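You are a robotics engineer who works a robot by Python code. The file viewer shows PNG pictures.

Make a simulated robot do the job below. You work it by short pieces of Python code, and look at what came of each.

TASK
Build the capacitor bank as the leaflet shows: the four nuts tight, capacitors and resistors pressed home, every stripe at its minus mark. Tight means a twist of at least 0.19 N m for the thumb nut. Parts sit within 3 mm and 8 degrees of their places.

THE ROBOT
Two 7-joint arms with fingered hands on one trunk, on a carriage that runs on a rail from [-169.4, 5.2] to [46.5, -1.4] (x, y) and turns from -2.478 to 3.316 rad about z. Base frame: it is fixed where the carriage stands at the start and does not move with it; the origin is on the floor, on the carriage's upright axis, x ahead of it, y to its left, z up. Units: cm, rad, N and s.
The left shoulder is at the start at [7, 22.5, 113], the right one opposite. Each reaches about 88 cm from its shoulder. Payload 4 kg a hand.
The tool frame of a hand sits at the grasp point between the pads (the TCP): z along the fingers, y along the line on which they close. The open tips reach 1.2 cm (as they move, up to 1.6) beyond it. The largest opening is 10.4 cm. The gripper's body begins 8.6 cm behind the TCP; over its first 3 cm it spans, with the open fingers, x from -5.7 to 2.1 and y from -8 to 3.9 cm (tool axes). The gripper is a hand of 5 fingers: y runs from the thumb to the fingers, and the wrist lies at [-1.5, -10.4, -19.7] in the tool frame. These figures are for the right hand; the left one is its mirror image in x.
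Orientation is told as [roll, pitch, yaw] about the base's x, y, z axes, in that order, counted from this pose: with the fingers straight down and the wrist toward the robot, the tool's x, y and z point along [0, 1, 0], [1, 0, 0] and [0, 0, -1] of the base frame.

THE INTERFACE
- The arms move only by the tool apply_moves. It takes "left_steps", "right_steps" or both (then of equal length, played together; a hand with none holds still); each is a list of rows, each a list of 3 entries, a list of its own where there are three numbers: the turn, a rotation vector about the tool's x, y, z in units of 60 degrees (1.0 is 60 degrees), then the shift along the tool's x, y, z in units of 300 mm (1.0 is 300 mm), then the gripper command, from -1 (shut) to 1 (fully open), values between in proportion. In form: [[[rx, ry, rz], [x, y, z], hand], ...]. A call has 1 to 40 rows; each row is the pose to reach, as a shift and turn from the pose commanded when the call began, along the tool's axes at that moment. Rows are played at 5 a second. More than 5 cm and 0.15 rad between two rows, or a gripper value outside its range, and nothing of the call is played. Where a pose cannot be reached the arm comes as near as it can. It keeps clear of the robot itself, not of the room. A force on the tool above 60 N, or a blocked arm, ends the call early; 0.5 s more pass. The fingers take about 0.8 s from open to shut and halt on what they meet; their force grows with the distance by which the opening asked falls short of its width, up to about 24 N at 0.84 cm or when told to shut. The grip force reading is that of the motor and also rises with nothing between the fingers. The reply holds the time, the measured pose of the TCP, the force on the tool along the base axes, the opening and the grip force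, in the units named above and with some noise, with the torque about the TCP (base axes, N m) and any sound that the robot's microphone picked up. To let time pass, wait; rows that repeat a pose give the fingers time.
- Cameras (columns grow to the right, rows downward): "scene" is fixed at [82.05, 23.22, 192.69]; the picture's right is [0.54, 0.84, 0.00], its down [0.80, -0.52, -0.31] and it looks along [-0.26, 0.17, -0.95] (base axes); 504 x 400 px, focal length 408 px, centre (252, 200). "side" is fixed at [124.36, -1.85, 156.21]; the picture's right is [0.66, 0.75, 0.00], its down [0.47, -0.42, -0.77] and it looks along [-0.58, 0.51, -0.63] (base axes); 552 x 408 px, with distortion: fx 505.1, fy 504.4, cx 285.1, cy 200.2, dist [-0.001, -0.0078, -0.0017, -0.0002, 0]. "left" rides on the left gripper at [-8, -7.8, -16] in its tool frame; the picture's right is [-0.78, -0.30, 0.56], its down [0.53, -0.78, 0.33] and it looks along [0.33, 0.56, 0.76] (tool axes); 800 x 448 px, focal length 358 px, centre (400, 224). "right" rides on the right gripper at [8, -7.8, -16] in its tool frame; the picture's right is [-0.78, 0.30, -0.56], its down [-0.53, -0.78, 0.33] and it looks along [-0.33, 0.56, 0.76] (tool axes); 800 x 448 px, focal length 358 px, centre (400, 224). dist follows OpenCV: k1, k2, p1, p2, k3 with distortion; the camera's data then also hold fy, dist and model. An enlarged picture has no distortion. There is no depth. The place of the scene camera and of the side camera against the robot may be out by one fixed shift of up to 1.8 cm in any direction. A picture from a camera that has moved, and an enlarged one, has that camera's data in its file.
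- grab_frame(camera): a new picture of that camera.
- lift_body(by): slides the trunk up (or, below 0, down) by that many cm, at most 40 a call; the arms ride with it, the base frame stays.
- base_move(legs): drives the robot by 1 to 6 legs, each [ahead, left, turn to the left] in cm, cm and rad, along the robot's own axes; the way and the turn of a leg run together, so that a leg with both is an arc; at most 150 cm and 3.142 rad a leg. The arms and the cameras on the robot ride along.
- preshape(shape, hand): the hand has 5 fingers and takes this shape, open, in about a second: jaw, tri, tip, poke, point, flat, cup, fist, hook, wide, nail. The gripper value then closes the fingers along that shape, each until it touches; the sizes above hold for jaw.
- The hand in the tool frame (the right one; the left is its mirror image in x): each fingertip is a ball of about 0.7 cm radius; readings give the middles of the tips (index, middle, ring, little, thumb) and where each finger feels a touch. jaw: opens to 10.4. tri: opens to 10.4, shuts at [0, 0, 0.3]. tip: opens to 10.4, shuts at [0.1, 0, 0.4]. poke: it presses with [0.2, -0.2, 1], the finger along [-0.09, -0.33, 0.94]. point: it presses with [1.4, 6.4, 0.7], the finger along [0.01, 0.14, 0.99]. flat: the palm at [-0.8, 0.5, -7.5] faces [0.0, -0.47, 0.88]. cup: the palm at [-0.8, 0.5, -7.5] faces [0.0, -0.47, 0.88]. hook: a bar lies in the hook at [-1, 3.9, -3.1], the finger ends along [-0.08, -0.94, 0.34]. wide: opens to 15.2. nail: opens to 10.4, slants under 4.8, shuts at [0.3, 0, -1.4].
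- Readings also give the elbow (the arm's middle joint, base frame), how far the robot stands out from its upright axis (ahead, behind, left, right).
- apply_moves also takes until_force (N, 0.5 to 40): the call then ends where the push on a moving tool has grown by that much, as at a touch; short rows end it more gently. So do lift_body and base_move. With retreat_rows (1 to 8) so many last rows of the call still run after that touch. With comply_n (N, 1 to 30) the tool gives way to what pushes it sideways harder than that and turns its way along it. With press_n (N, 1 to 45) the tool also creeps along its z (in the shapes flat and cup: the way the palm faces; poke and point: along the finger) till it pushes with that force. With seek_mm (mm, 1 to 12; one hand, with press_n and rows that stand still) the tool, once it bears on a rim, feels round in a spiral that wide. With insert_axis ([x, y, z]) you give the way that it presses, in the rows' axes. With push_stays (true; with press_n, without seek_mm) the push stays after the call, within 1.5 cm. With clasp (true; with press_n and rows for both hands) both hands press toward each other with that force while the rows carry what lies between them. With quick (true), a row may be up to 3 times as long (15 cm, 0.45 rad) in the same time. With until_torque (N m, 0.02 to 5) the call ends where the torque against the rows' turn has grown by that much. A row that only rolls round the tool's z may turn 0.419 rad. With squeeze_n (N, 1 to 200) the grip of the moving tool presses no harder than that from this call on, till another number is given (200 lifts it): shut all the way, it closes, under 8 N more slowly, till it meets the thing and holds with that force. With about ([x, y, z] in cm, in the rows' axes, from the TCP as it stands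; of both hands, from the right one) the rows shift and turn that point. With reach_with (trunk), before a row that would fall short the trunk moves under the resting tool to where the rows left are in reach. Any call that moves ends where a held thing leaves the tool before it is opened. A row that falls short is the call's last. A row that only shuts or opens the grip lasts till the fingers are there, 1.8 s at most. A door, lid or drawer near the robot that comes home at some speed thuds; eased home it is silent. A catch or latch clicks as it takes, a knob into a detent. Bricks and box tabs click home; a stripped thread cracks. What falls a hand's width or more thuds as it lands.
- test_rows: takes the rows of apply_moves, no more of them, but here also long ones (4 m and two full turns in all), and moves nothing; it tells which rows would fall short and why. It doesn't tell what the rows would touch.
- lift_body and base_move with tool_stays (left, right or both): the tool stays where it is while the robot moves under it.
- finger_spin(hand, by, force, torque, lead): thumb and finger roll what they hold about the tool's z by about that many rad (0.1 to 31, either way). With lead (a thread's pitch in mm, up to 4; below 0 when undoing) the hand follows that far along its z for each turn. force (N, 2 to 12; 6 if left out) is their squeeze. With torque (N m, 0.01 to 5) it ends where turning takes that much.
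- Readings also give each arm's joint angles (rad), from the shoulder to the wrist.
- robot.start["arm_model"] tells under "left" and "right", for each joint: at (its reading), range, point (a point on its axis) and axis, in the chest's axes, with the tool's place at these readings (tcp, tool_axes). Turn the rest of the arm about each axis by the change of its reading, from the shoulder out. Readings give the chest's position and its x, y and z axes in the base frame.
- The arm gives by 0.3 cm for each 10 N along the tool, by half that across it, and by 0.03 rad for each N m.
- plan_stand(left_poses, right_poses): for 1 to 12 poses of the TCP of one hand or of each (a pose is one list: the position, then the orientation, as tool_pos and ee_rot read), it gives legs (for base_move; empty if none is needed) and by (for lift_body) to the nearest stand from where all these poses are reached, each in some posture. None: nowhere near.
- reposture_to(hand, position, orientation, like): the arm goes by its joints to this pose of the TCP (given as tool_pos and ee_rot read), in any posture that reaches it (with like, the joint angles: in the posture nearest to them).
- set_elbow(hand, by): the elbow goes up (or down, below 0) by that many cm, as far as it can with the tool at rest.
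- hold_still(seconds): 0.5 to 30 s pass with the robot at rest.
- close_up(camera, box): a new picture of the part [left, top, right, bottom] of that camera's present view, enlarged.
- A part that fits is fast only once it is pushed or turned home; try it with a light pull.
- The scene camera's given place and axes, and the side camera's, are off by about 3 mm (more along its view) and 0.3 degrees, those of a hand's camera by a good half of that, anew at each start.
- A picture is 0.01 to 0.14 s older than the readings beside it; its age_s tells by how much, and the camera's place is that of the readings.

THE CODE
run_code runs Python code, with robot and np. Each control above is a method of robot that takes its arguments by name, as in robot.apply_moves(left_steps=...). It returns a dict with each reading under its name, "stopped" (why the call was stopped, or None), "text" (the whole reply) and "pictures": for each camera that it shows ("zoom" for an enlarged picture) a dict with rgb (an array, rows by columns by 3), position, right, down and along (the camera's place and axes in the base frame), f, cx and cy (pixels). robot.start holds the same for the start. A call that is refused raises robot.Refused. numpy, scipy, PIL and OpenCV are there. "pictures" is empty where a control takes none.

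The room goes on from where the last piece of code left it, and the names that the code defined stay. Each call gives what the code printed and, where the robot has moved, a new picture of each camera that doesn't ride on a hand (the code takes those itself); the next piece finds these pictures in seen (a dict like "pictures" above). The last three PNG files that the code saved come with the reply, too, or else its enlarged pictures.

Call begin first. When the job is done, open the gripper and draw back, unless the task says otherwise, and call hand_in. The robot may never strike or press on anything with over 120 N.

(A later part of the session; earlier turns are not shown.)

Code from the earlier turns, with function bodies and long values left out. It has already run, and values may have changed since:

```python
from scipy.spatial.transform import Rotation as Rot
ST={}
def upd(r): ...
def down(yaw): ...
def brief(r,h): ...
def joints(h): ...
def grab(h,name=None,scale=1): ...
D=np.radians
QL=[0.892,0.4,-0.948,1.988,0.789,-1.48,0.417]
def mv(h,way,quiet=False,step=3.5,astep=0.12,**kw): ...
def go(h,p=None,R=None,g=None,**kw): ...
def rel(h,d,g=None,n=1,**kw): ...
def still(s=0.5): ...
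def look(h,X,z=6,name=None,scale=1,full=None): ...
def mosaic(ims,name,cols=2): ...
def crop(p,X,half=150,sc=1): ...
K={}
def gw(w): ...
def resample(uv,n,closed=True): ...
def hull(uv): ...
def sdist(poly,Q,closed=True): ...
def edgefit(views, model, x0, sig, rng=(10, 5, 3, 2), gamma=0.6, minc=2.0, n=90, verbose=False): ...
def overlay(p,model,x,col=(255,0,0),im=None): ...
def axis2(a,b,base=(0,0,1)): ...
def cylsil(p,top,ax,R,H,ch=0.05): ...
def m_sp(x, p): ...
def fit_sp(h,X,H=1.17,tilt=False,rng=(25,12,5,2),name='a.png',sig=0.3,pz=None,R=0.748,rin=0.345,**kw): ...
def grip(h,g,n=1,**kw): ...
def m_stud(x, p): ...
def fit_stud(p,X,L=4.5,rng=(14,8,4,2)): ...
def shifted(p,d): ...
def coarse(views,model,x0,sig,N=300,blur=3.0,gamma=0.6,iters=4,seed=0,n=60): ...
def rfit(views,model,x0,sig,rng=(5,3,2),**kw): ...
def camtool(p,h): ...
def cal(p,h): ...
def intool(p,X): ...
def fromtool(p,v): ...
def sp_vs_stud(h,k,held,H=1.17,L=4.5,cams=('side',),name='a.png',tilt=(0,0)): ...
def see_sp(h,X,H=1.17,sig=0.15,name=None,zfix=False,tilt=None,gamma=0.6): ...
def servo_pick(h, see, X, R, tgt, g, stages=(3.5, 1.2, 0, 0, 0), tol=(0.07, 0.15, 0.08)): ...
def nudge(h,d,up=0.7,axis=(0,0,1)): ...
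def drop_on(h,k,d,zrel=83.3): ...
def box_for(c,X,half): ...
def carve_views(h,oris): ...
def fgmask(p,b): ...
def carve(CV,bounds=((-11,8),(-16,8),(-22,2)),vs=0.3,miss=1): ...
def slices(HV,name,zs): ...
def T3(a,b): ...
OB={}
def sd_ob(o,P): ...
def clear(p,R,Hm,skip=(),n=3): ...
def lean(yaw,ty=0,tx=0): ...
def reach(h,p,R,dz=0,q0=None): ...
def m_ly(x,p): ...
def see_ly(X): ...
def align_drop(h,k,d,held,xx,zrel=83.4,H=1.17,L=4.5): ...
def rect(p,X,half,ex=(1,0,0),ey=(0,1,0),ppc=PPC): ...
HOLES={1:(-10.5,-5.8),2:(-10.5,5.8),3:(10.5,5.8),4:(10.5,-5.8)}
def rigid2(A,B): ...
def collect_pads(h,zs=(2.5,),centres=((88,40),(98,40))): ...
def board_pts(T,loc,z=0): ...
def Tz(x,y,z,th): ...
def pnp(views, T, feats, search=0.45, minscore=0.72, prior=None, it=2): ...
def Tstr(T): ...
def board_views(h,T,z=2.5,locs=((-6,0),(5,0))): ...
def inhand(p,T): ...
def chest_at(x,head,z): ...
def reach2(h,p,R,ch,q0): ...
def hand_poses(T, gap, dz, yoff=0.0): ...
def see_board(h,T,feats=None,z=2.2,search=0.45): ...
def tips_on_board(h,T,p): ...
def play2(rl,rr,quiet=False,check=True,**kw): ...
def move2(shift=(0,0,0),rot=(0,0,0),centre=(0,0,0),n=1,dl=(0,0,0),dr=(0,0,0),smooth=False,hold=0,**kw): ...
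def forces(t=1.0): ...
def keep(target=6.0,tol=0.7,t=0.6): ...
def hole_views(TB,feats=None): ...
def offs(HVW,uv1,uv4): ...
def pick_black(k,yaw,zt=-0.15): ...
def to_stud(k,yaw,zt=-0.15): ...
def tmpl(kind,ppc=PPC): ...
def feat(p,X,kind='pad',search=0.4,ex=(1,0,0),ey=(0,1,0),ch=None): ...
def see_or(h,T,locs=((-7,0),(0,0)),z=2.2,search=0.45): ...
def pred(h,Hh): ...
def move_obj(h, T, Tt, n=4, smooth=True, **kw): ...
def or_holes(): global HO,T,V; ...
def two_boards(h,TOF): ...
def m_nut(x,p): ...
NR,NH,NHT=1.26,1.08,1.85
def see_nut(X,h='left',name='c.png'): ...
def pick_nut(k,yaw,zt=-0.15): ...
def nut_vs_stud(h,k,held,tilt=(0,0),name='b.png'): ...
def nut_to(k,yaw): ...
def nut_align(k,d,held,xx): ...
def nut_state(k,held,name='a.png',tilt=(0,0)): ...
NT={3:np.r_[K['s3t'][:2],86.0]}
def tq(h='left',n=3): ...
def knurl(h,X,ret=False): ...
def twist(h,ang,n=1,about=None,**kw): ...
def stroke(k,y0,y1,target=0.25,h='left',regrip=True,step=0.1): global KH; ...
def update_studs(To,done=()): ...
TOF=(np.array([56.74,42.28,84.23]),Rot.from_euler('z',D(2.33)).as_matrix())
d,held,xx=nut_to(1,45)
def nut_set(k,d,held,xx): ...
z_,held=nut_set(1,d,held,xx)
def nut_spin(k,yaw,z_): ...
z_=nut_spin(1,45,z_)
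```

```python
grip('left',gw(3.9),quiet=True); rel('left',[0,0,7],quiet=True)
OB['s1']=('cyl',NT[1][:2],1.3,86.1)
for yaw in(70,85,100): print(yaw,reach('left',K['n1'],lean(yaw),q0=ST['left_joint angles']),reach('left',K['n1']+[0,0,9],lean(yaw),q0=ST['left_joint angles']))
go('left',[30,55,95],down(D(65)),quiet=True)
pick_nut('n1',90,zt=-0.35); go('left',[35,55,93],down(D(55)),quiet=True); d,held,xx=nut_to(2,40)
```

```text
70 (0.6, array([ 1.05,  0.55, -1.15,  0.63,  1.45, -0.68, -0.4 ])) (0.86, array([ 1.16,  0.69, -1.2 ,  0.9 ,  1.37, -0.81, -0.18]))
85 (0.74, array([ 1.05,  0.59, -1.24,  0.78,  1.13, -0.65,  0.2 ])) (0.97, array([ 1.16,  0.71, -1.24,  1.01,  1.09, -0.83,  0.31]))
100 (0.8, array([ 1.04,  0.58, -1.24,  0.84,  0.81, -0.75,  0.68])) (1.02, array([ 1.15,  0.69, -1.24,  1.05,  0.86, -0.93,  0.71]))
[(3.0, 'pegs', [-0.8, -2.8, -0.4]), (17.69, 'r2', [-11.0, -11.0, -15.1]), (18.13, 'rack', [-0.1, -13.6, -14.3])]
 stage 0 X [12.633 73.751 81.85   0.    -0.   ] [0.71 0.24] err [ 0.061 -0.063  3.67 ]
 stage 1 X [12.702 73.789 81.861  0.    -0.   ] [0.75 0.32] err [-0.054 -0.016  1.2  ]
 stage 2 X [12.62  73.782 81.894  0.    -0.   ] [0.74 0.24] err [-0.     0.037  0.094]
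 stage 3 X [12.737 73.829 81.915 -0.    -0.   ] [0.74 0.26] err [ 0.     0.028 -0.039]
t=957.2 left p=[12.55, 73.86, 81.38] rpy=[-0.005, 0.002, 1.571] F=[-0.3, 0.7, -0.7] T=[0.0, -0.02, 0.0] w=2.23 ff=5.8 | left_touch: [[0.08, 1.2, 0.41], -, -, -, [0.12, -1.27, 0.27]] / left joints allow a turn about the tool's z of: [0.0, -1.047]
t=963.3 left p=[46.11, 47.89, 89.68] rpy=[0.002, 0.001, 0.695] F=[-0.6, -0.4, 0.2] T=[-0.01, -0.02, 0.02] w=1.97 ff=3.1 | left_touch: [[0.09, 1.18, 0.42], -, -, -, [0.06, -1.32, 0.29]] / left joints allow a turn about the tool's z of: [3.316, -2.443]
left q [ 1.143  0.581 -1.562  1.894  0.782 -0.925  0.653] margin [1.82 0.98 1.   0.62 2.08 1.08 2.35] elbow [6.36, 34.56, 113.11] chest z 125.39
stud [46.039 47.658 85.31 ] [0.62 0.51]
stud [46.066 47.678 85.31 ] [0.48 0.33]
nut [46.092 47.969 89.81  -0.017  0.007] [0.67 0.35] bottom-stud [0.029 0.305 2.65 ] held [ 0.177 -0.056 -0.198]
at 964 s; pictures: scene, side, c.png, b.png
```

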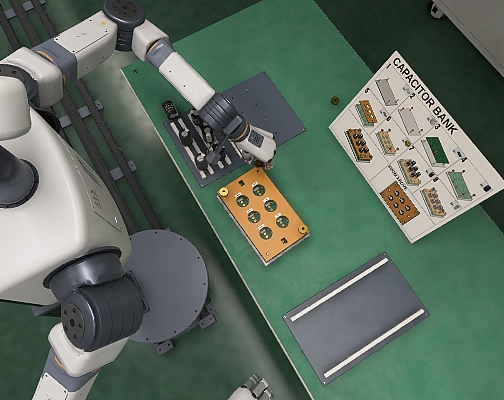

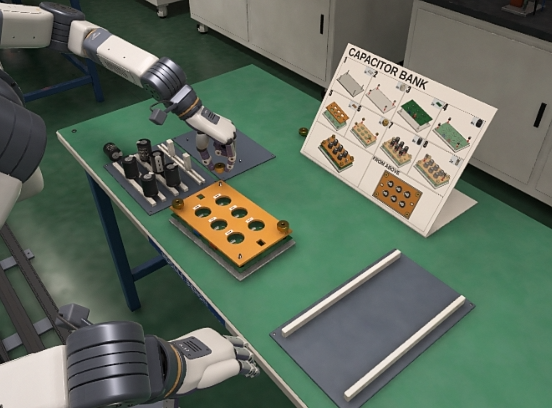

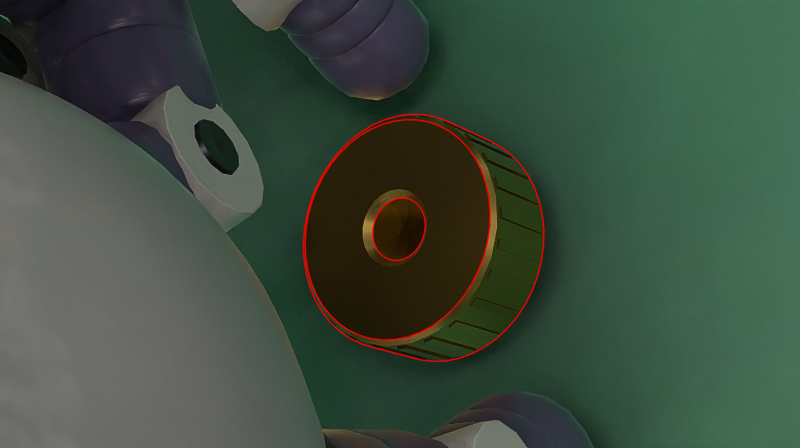

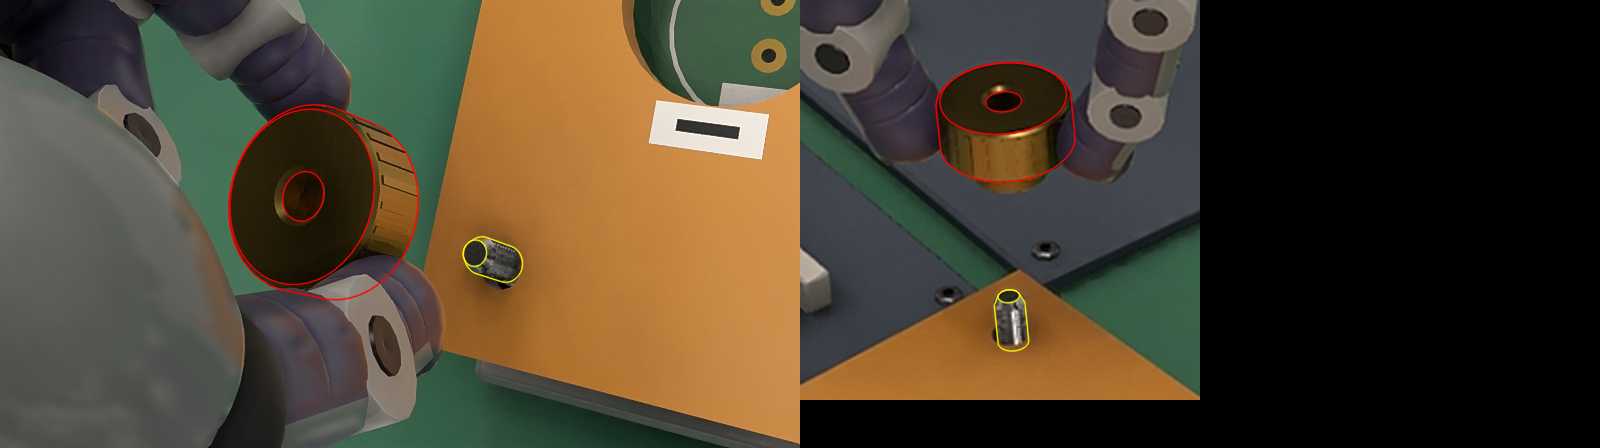

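```python
z_,held=nut_set(2,d,held,xx)
if z_<86.6:
    z_=nut_spin(2,40,z_)
    grip('left',gw(3.9),quiet=True); rel('left',[0,0,7],quiet=True); OB['s2']=('cyl',NT[2][:2],1.3,86.1)
```

```text
stud [45.981 47.575 85.31 ] [0.52 0.74]
stud [46.065 47.68  85.31 ] [0.53 0.35]
nut [46.055 47.81  89.588 -0.008  0.017] [0.67 0.35] bottom-stud [-0.024  0.126  2.429] held [ 0.186 -0.057 -0.261]
stud [46.083 47.725 85.31 ] [0.56 0.46]
stud [46.066 47.677 85.31 ] [0.57 0.31]
nut [46.137 47.61  89.468 -0.02   0.017] [0.67 0.34] bottom-stud [ 0.08  -0.074  2.308] held [ 0.139 -0.055 -0.213]
stud [46.03  47.694 85.31 ] [0.59 0.57]
stud [46.064 47.677 85.31 ] [0.62 0.35]
nut [46.017 47.681 89.501 -0.022  0.013] [0.65 0.45] bottom-stud [-0.035  0.005  2.341] held [ 0.185 -0.003 -0.098]
t=971.8 left p=[46.06, 47.46, 86.35] rpy=[0.002, -0.001, 0.695] F=[0.8, -1.2, -1.3] T=[-0.01, -0.01, -0.01] w=1.89 ff=2.8 STOP:stopped in row 9 (left hand): the force on the tool changed by as much as was asked; the commanded pose now lies on the row's line, as far along as the tool got | left_touch: [[0.11, 1.08, 0.41], -, -, -, [0.12, -1.17, 0.32]] / left joints allow a turn about the tool's z of: [3.316, -2.443] / stopped in row 9 (left hand): the force on the tool changed by as much as was asked; the commanded pose now lies on the row's line, as far along as the tool got
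[0.91, -0.85, -0.75]
side: top z 86.599 [0.24 0.81] hand [ 0.282 -0.044 -0.045] [-0.034  0.083] [0.67 0.27]
 stage 0 X [46.165 47.58  86.517 -0.     0.   ] [0.71 0.34] err [-0.099 -0.288  0.518]
 stage 1 X [46.051 47.415 86.48   0.    -0.   ] [0.75 0.3 ] err [0.005 0.006 0.   ]
t=1022.4 left p=[46.01, 47.71, 85.89] rpy=[0.002, -0.001, 0.695] F=[0.5, 0.9, -0.2] T=[-0.01, 0.0, -0.02] w=2.45 ff=0.1 | fingers rolled: 13.963 / strokes: 22
side: top z 86.104 [0.69 0.35] hand [-0.09  -0.129 -0.178] [ 0.006 -0.009] [0.8  0.25]
t=1033.3 left p=[46.03, 47.72, 85.89] rpy=[0.002, -0.001, 0.695] F=[0.9, -0.7, 0.9] T=[0.01, 0.02, -0.01] w=2.49 ff=0.0 STOP:the twist at the wrist rose to the torque asked for | fingers rolled: 2.601 / strokes: 4 / stopped: the twist at the wrist rose to the torque asked for
side: top z 86.059 [0.63 0.43] hand [-0.066 -0.134 -0.116] [ 0.006 -0.008] [0.77 0.28]
at 1039 s; pictures: scene, side, b.png, c.png, a.png
```

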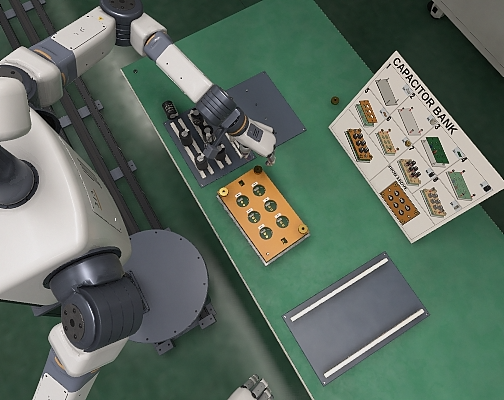

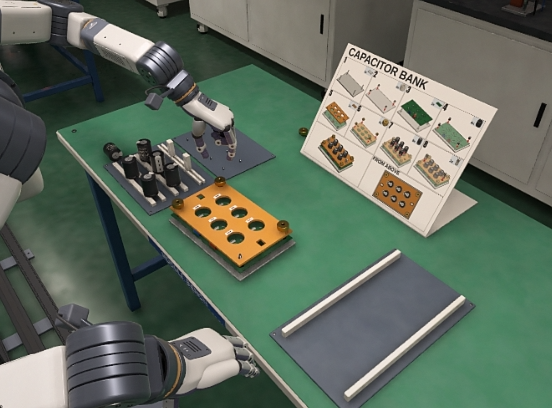

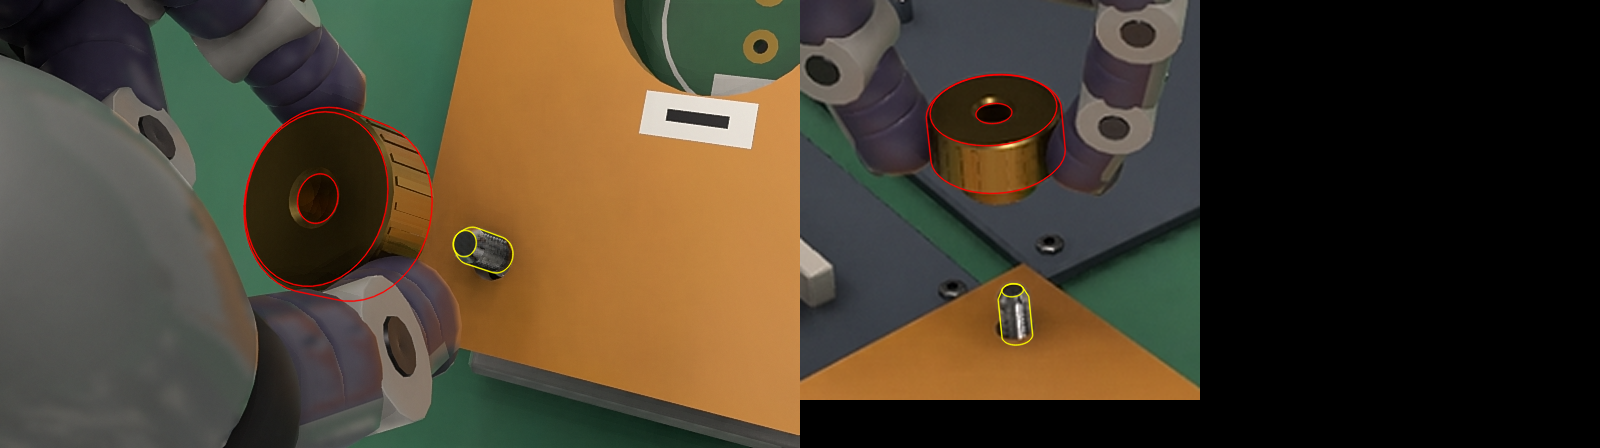

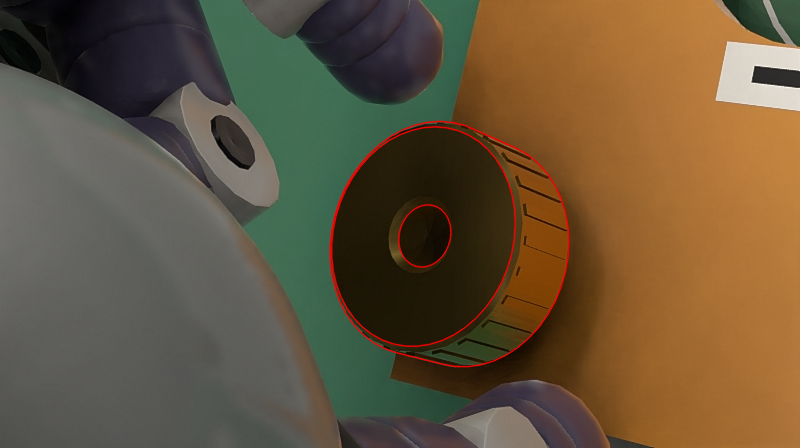

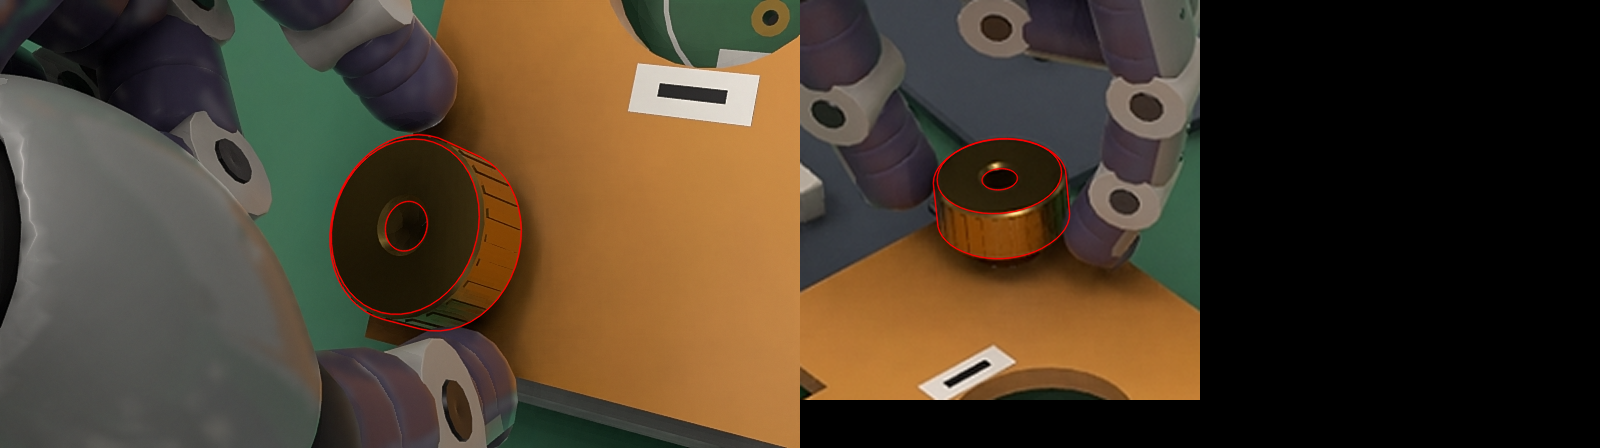

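```python
import inspect
print(OB); print(K)
a=grab('side'); b=grab('scene'); mosaic([a['rgb'],b['rgb']],'a.png')
```

```text
{'cA': ('cyl', array([34.679, 35.65 ]), 1.8, 86.6), 'cB': ('cyl', array([25.624, 35.703]), 1.8, 86.6), 'cC': ('cyl', array([34.804, 41.639]), 1.8, 86.6), 'cD': ('cyl', array([27.967, 41.869]), 1.8, 86.6), 'cE': ('cyl', array([21.385, 42.002]), 1.8, 86.6), 'r1': ('cyl', array([32.414, 47.419]), 1.0, 86.0), 'r2': ('cyl', array([24.315, 47.73 ]), 1.0, 86.0), 's1': ('cyl', array([46.619, 36.1  ]), 1.3, 86.1), 's2': ('cyl', array([46.094, 47.653]), 1.3, 86.1), 's3': ('cyl', array([67.013, 48.51 ]), 1.3, 86.1), 's4': ('cyl', array([67.477, 36.965]), 0.3, 85.3), 'rails': ('box', (17.4, 33.5), (38.8, 48.2), 81.5), 'rack': ('box', (15.4, 31.9), (40.6, 51), 80.45), 'plate': ('box', (44.2, 34.1), (69, 49.7), 80.8), 'table': ('box', (-20, 29.5), (200, 110), 80.1), 'board': ('box', (44.6, 34.6), (68.6, 49.1), 82.2), 'n4': ('cyl', array([38.075, 81.562]), 1.27, 82.0), 'orange': ('box', (44.5, 34.6), (68.6, 49.1), 84.25), 'pegs': ('box', (16, 51.2), (40.8, 69.5), 81.0)}
{'s1t': array([46.619, 36.1  , 85.31 ]), 's2t': array([46.094, 47.653, 85.31 ]), 's3t': array([67.013, 48.51 , 85.31 ]), 's4t': array([67.477, 36.965, 85.31 ]), 'w3': array([41.125, 33.635, 81.475]), 'w4': array([41.905, 43.649, 80.842]), 'w1': array([60.063, 53.996, 81.25 ]), 'w2': array([57.793, 64.688, 81.253]), 'c1': array([44.325, 34.149, 80.723]), 'c2': array([44.212, 49.56 , 80.724]), 'c3': array([68.902, 49.635, 80.723]), 'c4': array([68.971, 34.335, 80.723]), 's1b': array([46.18 , 36.06 , 80.883]), 's2b': array([46.145, 47.643, 80.885]), 's3b': array([67.076, 47.695, 80.884]), 's4b': array([67.113, 36.129, 80.883]), 'b1': array([55.08 , 53.11 , 81.622]), 'b2': array([48.043, 53.845, 81.621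]), 'b3': array([52.151, 65.976, 81.622]), 'b4': array([41.575, 51.105, 81.622]), 'cA': array([34.679, 35.65 , 86.505]), 'cB': array([25.624, 35.703, 86.576]), 'cC': array([34.804, 41.639, 86.447]), 'cD': array([27.967, 41.869, 86.408]), 'cE': array([21.385, 42.002, 86.558]), 'cL': array([16.141, 36.197, 82.461]), 'r1': array([32.414, 47.419, 85.969]), 'r2': array([24.315, 47.73 , 85.863]), 'rackA': array([40.166, 31.897, 80.387]), 'rackB': array([15.488, 32.612, 80.509]), 'rackC': array([40.883, 50.618, 80.721]), 'rail1': array([38.131, 34.254, 81.16 ]), 'rail2': array([38.086, 36.962, 81.125]), 'rail3': array([38.272, 40.292, 81.188]), 'rail4': array([38.371, 42.799, 81.262]), 'rail5': array([38.606, 46.74 , 81.388]), 'rail6': array([38.708, 47.804, 81.435]), 'rail1b': array([17.6  , 34.862, 81.604]), 'rail2b': array([17.66 , 37.568, 81.671]), 'gh1': array([82.174, 34.151, 82.553]), 'gh2': array([82.533, 45.704, 82.57 ]), 'gh3': array([103.46 ,  45.051,  82.56 ]), 'gh4': array([103.088,  33.517,  82.479]), 'gc1': array([80.655, 32.828, 82.412]), 'gc2': array([81.136, 47.107, 82.628]), 'gc3': array([104.995,  46.407,  82.406]), 'pRa': array([82.075, 39.973, 82.561]), 'pRb': array([83.16 , 39.897, 82.631]), 'pRc': array([102.483,  39.318,  82.514]), 'pRd': array([103.39 ,  39.308,  82.56 ]), 'p1a': array([86.572, 37.042, 82.562]), 'p1b': array([87.64 , 37.   , 82.562]), 'p2a': array([92.151, 36.868, 82.562]), 'p2b': array([93.221, 36.819, 82.554]), 'p3a': array([97.813, 36.643, 82.547]), 'p3b': array([98.724, 36.661, 82.561]), 'p4a': array([86.746, 42.618, 82.56 ]), 'p4b': array([87.809, 42.583, 82.531]), 'p5a': array([92.413, 42.436, 82.542]), 'p5b': array([93.317, 42.413, 82.56 ]), 'p6a': array([97.986, 42.23 , 82.545]), 'p6b': array([98.893, 42.236, 82.561]), 'blue':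 array([89.809, 33.532, 83.844]), 'red': array([95.416, 33.352, 83.839]), 'standscrew': array([83.304, 32.117, 80.641]), 'oh1': array([82.656, 51.129, 82.798]), 'oh2': array([83.073, 62.633, 82.931]), 'oh3': array([103.992,  61.986,  82.895]), 'oh4': array([103.628,  50.425,  82.855]), 'oc1': array([81.15 , 49.792, 82.798]), 'oc2': array([81.6  , 64.138, 82.887]), 'oc3': array([105.553,  63.302,  82.92 ]), 'oc4': array([105.091,  48.935,  82.858]), 'o1': array([87.672, 53.942, 82.807]), 'o2': array([93.244, 53.809, 82.757]), 'o3': array([98.845, 53.571, 82.826]), 'o4': array([87.853, 59.527, 82.854]), 'o5': array([93.42 , 59.338, 82.837]), 'o6': array([99.027, 59.172, 82.822]), 'n1': array([12.808, 73.823, 81.93 ]), 'n2': array([30.893, 74.735, 81.933]), 'n3': array([36.551, 72.601, 81.928]), 'n4': array([38.075, 81.562, 81.928])}
at 1039 s; pictures: a.png
```

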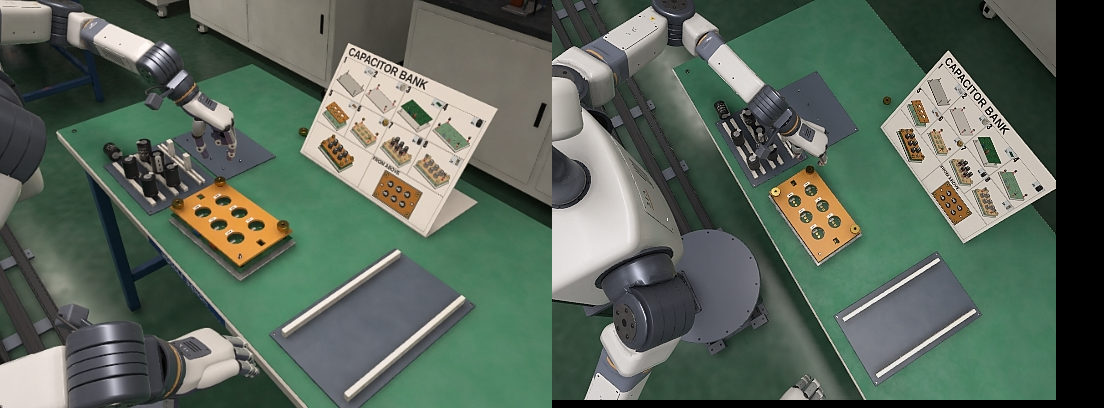

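```python
for head in (75,70,65,60,55):
    for cz in (125,118,112):
        ch=chest_at(44.25,head,cz)
        print(head,cz,[reach2('left',[*K['n4'][:2],zz],down(D(y)),ch,QL) for y in (60,75,90) for zz in (81.5,91)],'s4',[reach2('left',[*K['s4t'][:2],86],down(D(y)),ch,QL) for y in (0,25,50,75)])
```

```text
75 125 [None, 0.6, 0.3, 0.71, 0.36, 0.74] s4 [0.64, 0.61, 0.53, 0.27]
75 118 [0.52, 0.72, 0.65, 0.82, 0.67, 0.81] s4 [0.66, 0.61, 0.5, 0.27]
75 112 [0.67, 0.76, 0.78, 0.83, 0.78, 0.75] s4 [0.66, 0.56, 0.53, 0.37]
70 125 [0.44, 0.78, 0.59, 0.87, 0.62, 0.89] s4 [0.73, 0.65, 0.52, 0.24]
70 118 [0.72, 0.88, 0.82, 0.89, 0.84, 0.79] s4 [0.63, 0.54, 0.47, 0.23]
70 112 [0.84, 0.84, 0.92, 0.8, 0.85, 0.71] s4 [0.58, 0.49, 0.49, 0.38]
65 125 [0.65, 0.91, 0.76, 0.99, 0.79, 0.89] s4 [0.66, 0.58, 0.49, 0.22]
65 118 [0.86, 0.92, 0.95, 0.87, 0.94, 0.77] s4 [0.56, 0.47, 0.43, 0.2]
65 112 [0.96, 0.83, 0.93, 0.78, 0.83, 0.69] s4 [0.51, 0.42, 0.42, 0.37]
60 125 [0.79, 1.02, 0.88, 0.99, 0.91, 0.88] s4 [0.59, 0.51, 0.46, 0.21]
60 118 [0.97, 0.92, 1.04, 0.87, 0.93, 0.76] s4 [0.49, 0.4, 0.4, 0.16]
60 112 [0.98, 0.83, 0.93, 0.78, 0.82, 0.68] s4 [0.43, 0.35, 0.35, 0.35]
55 125 [0.89, 1.07, 0.98, 1.01, 1.01, 0.89] s4 [0.52, 0.45, 0.43, 0.22]
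55 118 [1.06, 0.94, 1.06, 0.88, 0.93, 0.77] s4 [0.41, 0.34, 0.34, 0.14]
55 112 [1.01, 0.84, 0.95, 0.79, 0.83, 0.69] s4 [0.36, 0.28, 0.28, 0.33]
at 1039 s; pictures: none, as the robot has not moved
```

```python
go('left',[44,50,101],down(D(65)),quiet=True)
r=upd(robot.base_move(legs=[[0,0,D(-21)]])); brief(r,'left'); print(ST['text'])
```

```text
t=1042.4 left p=[62.79, 46.52, 101.06] rpy=[-0.004, -0.006, 0.762] F=[0.2, 0.8, -0.4] T=[0.0, 0.01, -0.02] w=3.44 ff=0.0
time: 1042.4
left_tool_pos: [62.79, 46.52, 101.06]
left_ee_rot: [-0.004, -0.006, 0.762]
left_contact_force: [0.2, 0.8, -0.4]
left_torque: [0.0, 0.01, -0.02]
left_gripper_width: 3.44
left_finger_force: 0.0
left_shape: tip
left_fingertips: [[0.05, 2.56, 0.57], [0.9, -0.38, -4.78], [2.5, -0.69, -5.51], [3.63, -0.78, -6.18], [0.07, -2.8, 0.34]]
left_joint angles: [1.292, 0.571, -1.398, 2.028, 0.806, -1.358, 1.07]
left_elbow: [23.04, 47.26, 117.15]
right_tool_pos: [93.71, -5.53, 95.06]
right_ee_rot: [-0.004, 0.0, 1.363]
right_contact_force: [0.6, -0.9, 0.4]
right_torque: [0.03, -0.03, 0.02]
right_gripper_width: 9.6
right_finger_force: 0.0
right_shape: jaw
right_fingertips: [[0.56, 5.58, 0.3], [-1.1, 5.58, 0.39], [-2.73, 5.74, 0.07], [-4.28, 5.52, -1.82], [-0.03, -5.62, 0.25]]
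right_joint angles: [-0.869, 0.251, 1.278, 2.32, 1.443, -1.482, -0.731]
right_elbow: [66.56, -30.53, 103.72]
trunk travel left (down, up): [-74.7, 19.3]
robot x, y, heading: [43.98, -1.11, 1.148]
stands out: [56.2, 102.1, 222.3, 56.2]
chest position: [43.95, -1.2, 125.25]
chest axes: [[0.4123, 0.9111, -0.0001], [-0.9111, 0.4123, -0.0005], [-0.0004, 0.0003, 1.0]]
at 1042 s; pictures: scene, side
```

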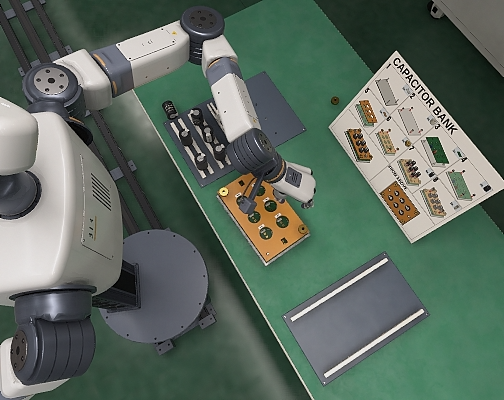

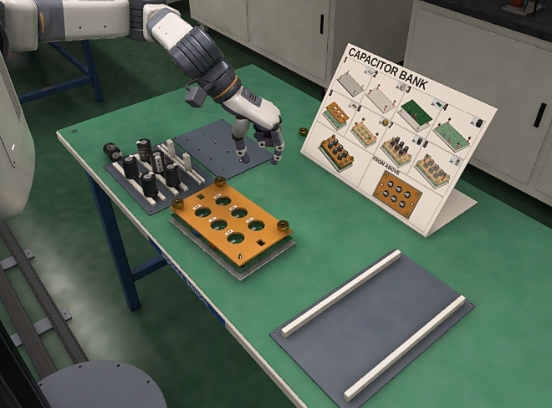

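```python
R=down(D(82))
mv('left',[([38,58,99],R,gw(3.9)),([37.5,76,95],R,gw(3.9)),([38.0,81.5,92],R,gw(3.9))]); still(); joints('left')
xx,q,pz=see_nut(K['n4']); print(xx,q)
a=grab('left'); b=grab('side'); mosaic([a['rgb'],b['rgb']],'a.png')
```

```text
t=1046.1 left p=[37.96, 81.49, 92.2] rpy=[0.002, 0.003, 1.429] F=[0.8, 0.3, 0.4] T=[-0.03, -0.03, 0.0] w=3.44 ff=0.1 | left joints allow a turn about the tool's z of: [1.047, -1.222]
left q [ 1.197  0.759 -1.3    1.047  0.923 -0.915  0.716] margin [1.77 1.16 1.27 1.01 1.94 1.09 2.29] elbow [16.55, 45.69, 116.32] chest z 125.49
[38.049 81.471 81.875 -0.     0.     1.26   1.08   0.335] [0.64 0.25]
at 1047 s; pictures: scene, side, c.png, a.png
```

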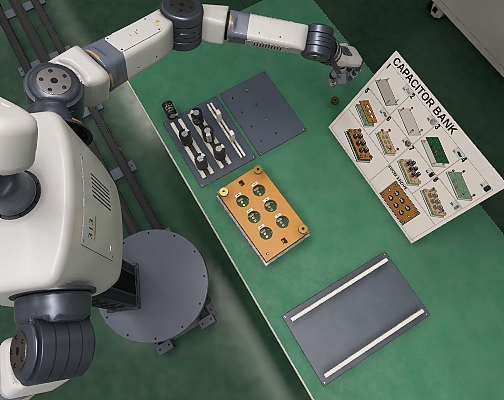

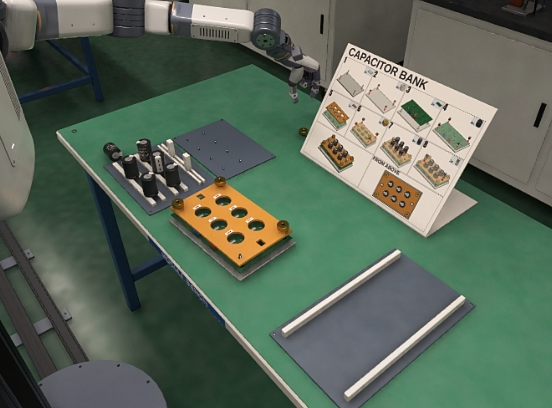

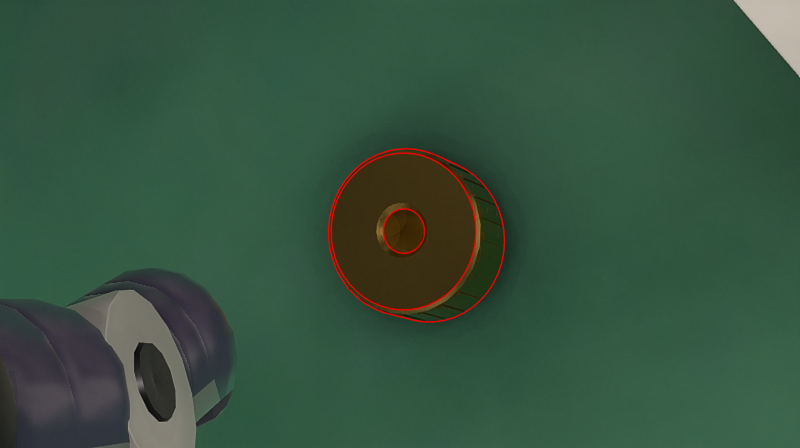

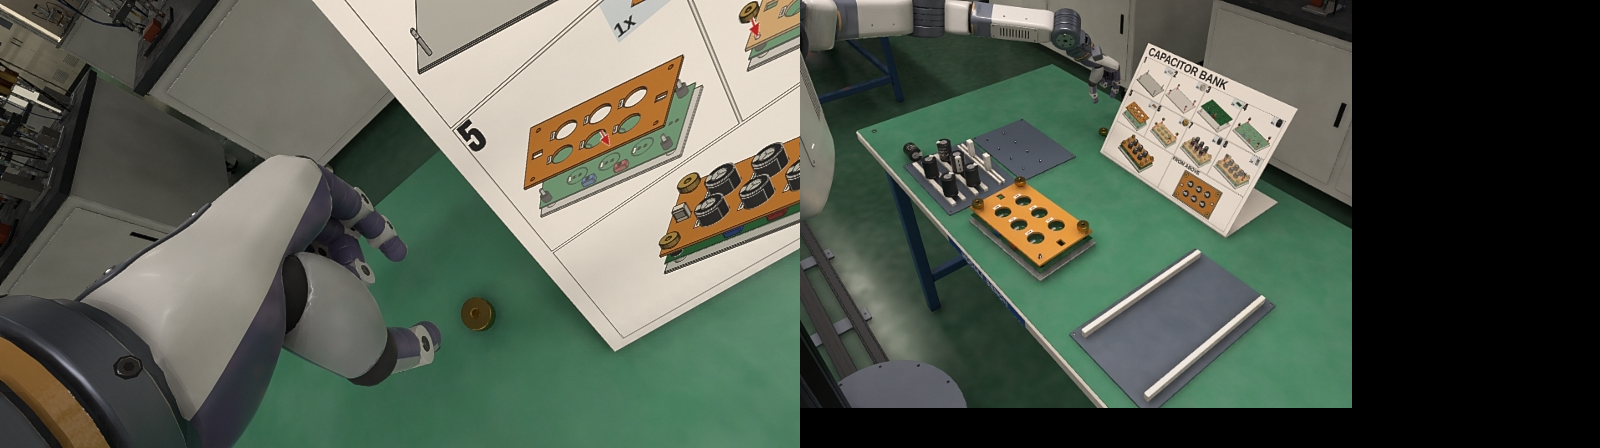

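```python
K['n4']=xx[:3].copy()
pick_nut('n4',82,zt=-0.35); still(); brief(ST,'left')
z=look('left',fromtool(cal(grab('left'),'left'),[0,0,0]),z=3,name='a.png')
```

```text
[(8.15, 'pegs', [-0.5, -4.0, -1.3]), (21.26, 'r1', [2.3, -15.7, -16.0]), (22.61, 'rack', [0.7, -15.0, -15.2])]
 stage 0 X [38.143 81.528 81.866  0.     0.   ] [0.62 0.3 ] err [0.004 0.001 3.517]
 stage 1 X [38.131 81.478 81.913  0.     0.   ] [0.67 0.27] err [0.087 0.043 1.283]
 stage 2 X [38.137 81.586 81.896  0.     0.   ] [0.72 0.29] err [ 0.054  0.005 -0.012]
t=1052.3 left p=[38.07, 81.62, 81.32] rpy=[0.001, 0.0, 1.43] F=[-1.1, 0.8, 0.2] T=[-0.04, 0.0, -0.01] w=1.90 ff=5.8 | left_touch: [[0.13, 0.94, 0.44], -, -, -, [0.25, -1.44, 0.31]] / left joints allow a turn about the tool's z of: [0.175, -0.873]
t=1055.7 left p=[37.71, 81.74, 91.72] rpy=[0.001, 0.0, 1.43] F=[-0.1, 0.4, -0.7] T=[-0.03, 0.0, 0.01] w=1.58 ff=6.0 | left_touch: [[-0.06, 1.11, 0.47], -, -, -, [0.05, -1.41, 0.33]]
at 1056 s; pictures: scene, side, c.png, a.png
```

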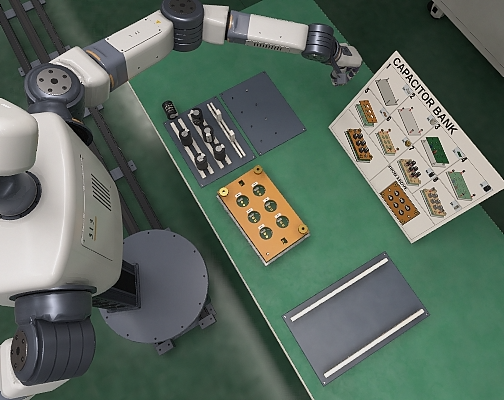

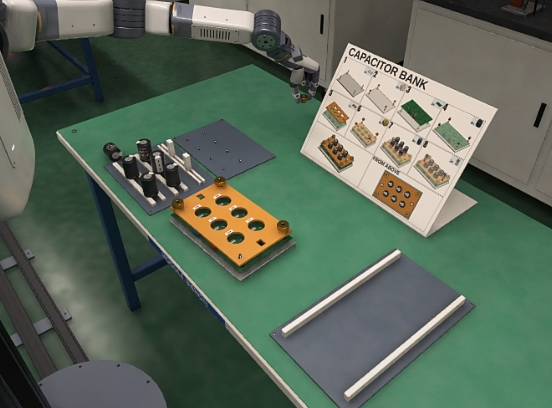

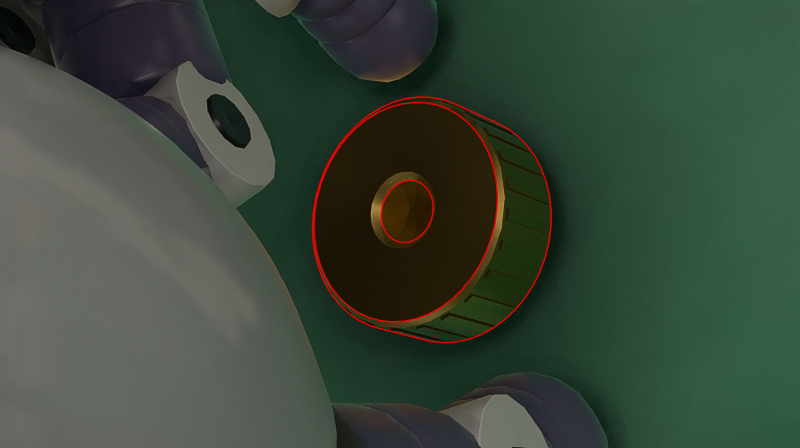

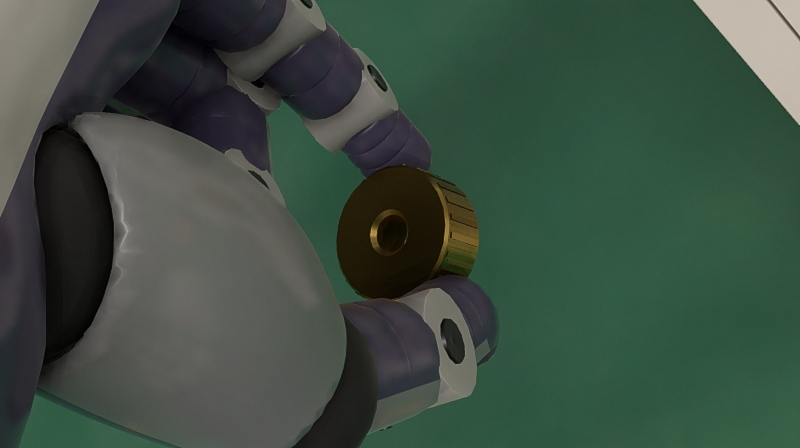

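```python
mv('left',[([38,70,96],down(D(80)),-1),([48,52,97],down(D(50)),-1),([64,39,95],down(D(25)),-1)]); still()
update_studs(TOF,done=(1,2,3))
d,held,xx=nut_to(4,25)
```

```text
t=1059.9 left p=[64.31, 39.13, 94.84] rpy=[0.0, -0.001, 0.444] F=[0.3, -0.4, -0.7] T=[-0.02, 0.01, -0.02] w=1.58 ff=5.6 | left_touch: [[0.01, 1.1, 0.49], -, -, -, [0.08, -1.35, 0.3]] / left joints allow a turn about the tool's z of: [3.665, -2.094]
1 [46.554 36.061 85.31 ] [46.581 36.109 86.079] [0.32 0.45]
2 [46.083 47.651 85.31 ] [46.117 47.682 85.979] [0.32 0.54]
3 [67.065 48.505 85.31 ] [67.02  48.504 86.035] [0.49 0.54]
4 [67.537 36.915 85.31 ] [67.478 36.968 85.311] [0.48 0.4 ]
t=1061.9 left p=[67.19, 36.92, 89.41] rpy=[0.001, 0.0, 0.434] F=[-0.3, -0.1, -1.0] T=[-0.01, -0.01, -0.01] w=1.58 ff=6.0 | left_touch: [[0.0, 1.14, 0.38], -, -, -, [0.14, -1.22, 0.24]] / left joints allow a turn about the tool's z of: [3.665, -2.094]
left q [ 1.077  0.417 -1.559  1.97   0.571 -1.157  0.948] margin [1.89 0.82 1.01 0.54 2.29 0.85 2.05] elbow [27.05, 44.6, 109.92] chest z 125.15
stud [67.599 36.927 85.31 ] [0.72 0.53]
stud [67.479 36.955 85.31 ] [0.52 0.33]
nut [67.14  37.048 89.668 -0.019  0.034] [0.7  0.42] bottom-stud [-0.302  0.017  2.51 ] held [ 0.215 -0.134 -0.173]
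at 1062 s; pictures: scene, side, b.png
```

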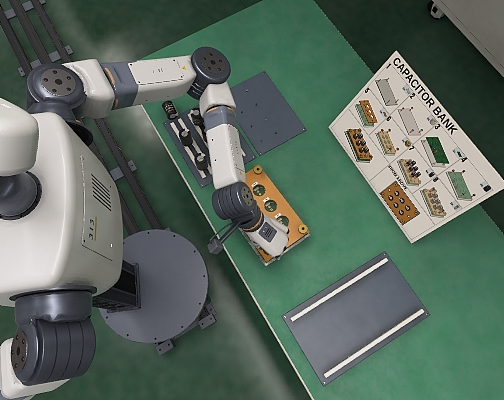

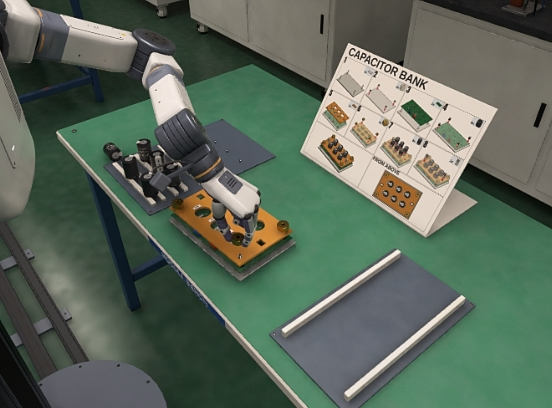

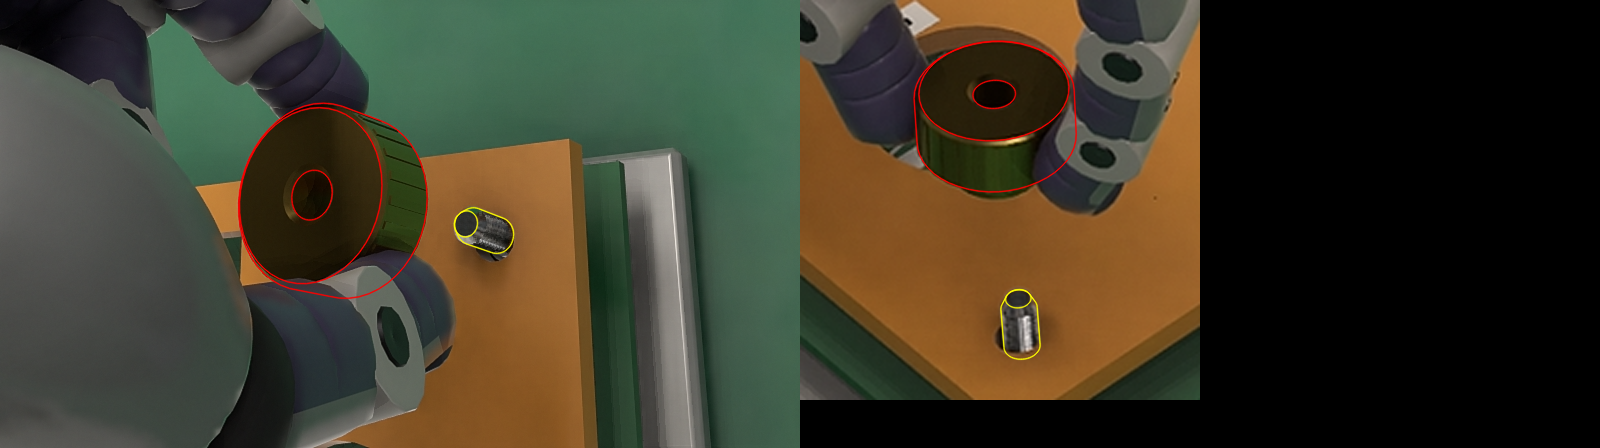

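```python
z_,held=nut_set(4,d,held,xx)
```

```text
stud [67.538 36.807 85.31 ] [0.64 0.57]
stud [67.477 36.955 85.31 ] [0.57 0.31]
nut [67.482 36.997 89.613 -0.014  0.037] [0.7  0.32] bottom-stud [ 0.03  -0.04   2.454] held [ 0.179 -0.176 -0.259]
t=1068.5 left p=[67.65, 36.79, 85.96] rpy=[0.001, 0.0, 0.436] F=[0.4, -0.2, 0.6] T=[0.01, -0.01, -0.02] w=1.65 ff=6.3 STOP:stopped in row 12 (left hand): the force on the tool changed by as much as was asked; the commanded pose now lies on the row's line, as far along as the tool got | left_touch: [[0.04, 1.11, 0.51], -, -, -, [0.19, -1.36, 0.28]] / left joints allow a turn about the tool's z of: [3.665, -1.222] / stopped in row 12 (left hand): the force on the tool changed by as much as was asked; the commanded pose now lies on the row's line, as far along as the tool got
[0.12, 0.19, 0.29]
side: top z 86.396 [0.65 0.45] hand [ 0.131 -0.171 -0.308] [ 0.005 -0.012] [0.79 0.31]
at 1069 s; pictures: scene, side, b.png, a.png
```

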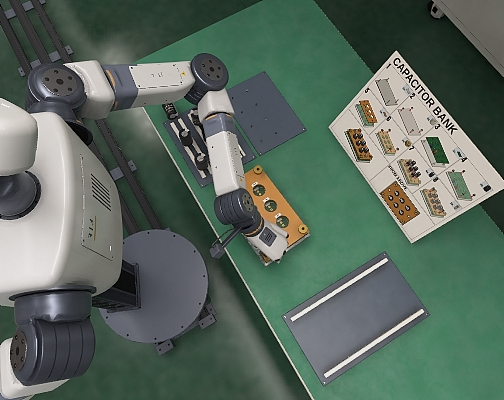

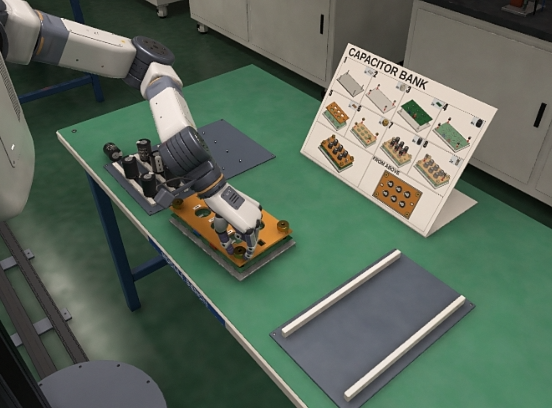

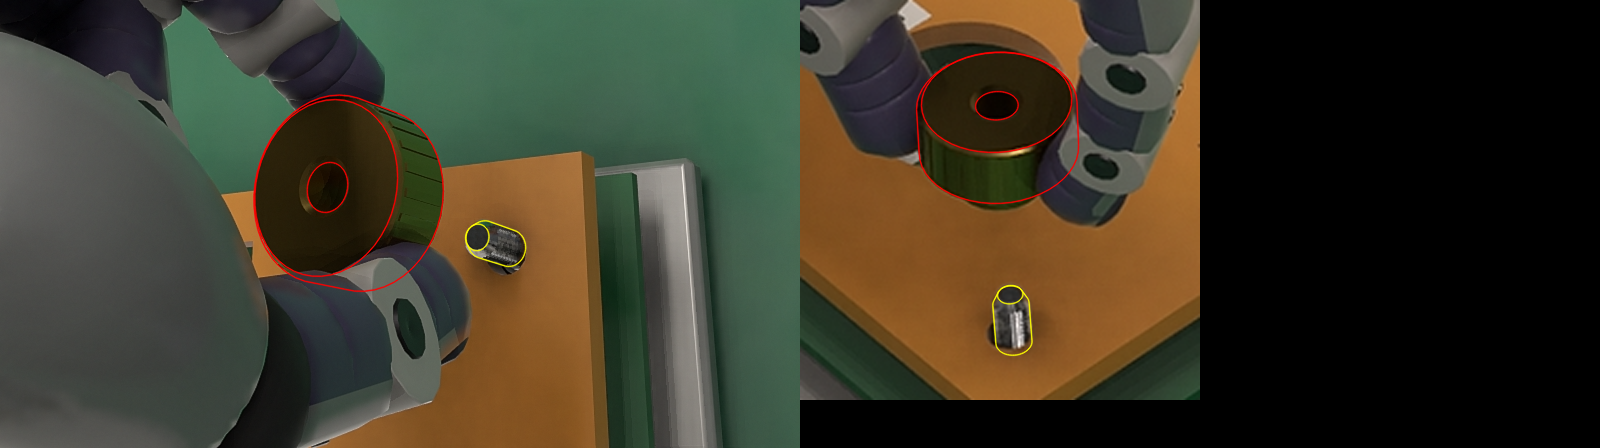

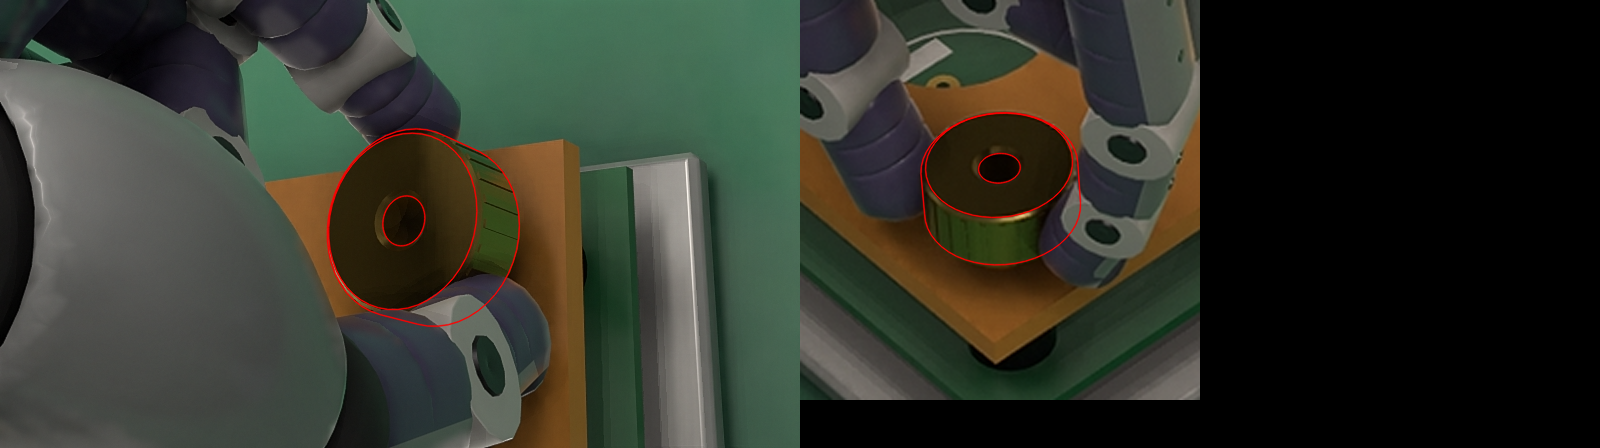

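```python
z_=nut_spin(4,25,z_)
```

```text
stage 0 X [67.533 36.864 86.509 -0.     0.   ] [0.74 0.32] err [-0.049 -0.156  0.376]
 stage 1 X [67.522 36.871 86.453  0.    -0.   ] [0.76 0.35] err [-0.063 -0.015  0.011]
t=1119.2 left p=[67.42, 37.15, 85.95] rpy=[0.001, 0.0, 0.436] F=[0.6, 0.3, 0.0] T=[0.0, 0.01, 0.02] w=2.88 ff=0.1 | fingers rolled: 13.963 / strokes: 22
side: top z 86.066 [0.77 0.36] hand [-0.134 -0.183 -0.173] [-0.003 -0.007] [0.75 0.26]
t=1126.1 left p=[67.43, 37.14, 85.95] rpy=[0.001, 0.0, 0.436] F=[0.2, -0.4, -0.2] T=[0.0, -0.01, -0.01] w=2.33 ff=0.0 STOP:the twist at the wrist rose to the torque asked for | fingers rolled: 1.292 / strokes: 2 / stopped: the twist at the wrist rose to the torque asked for
side: top z 86.043 [0.68 0.39] hand [-0.109 -0.176 -0.137] [-0.002 -0.006] [0.76 0.24]
at 1126 s; pictures: scene, side, c.png, a.png
```

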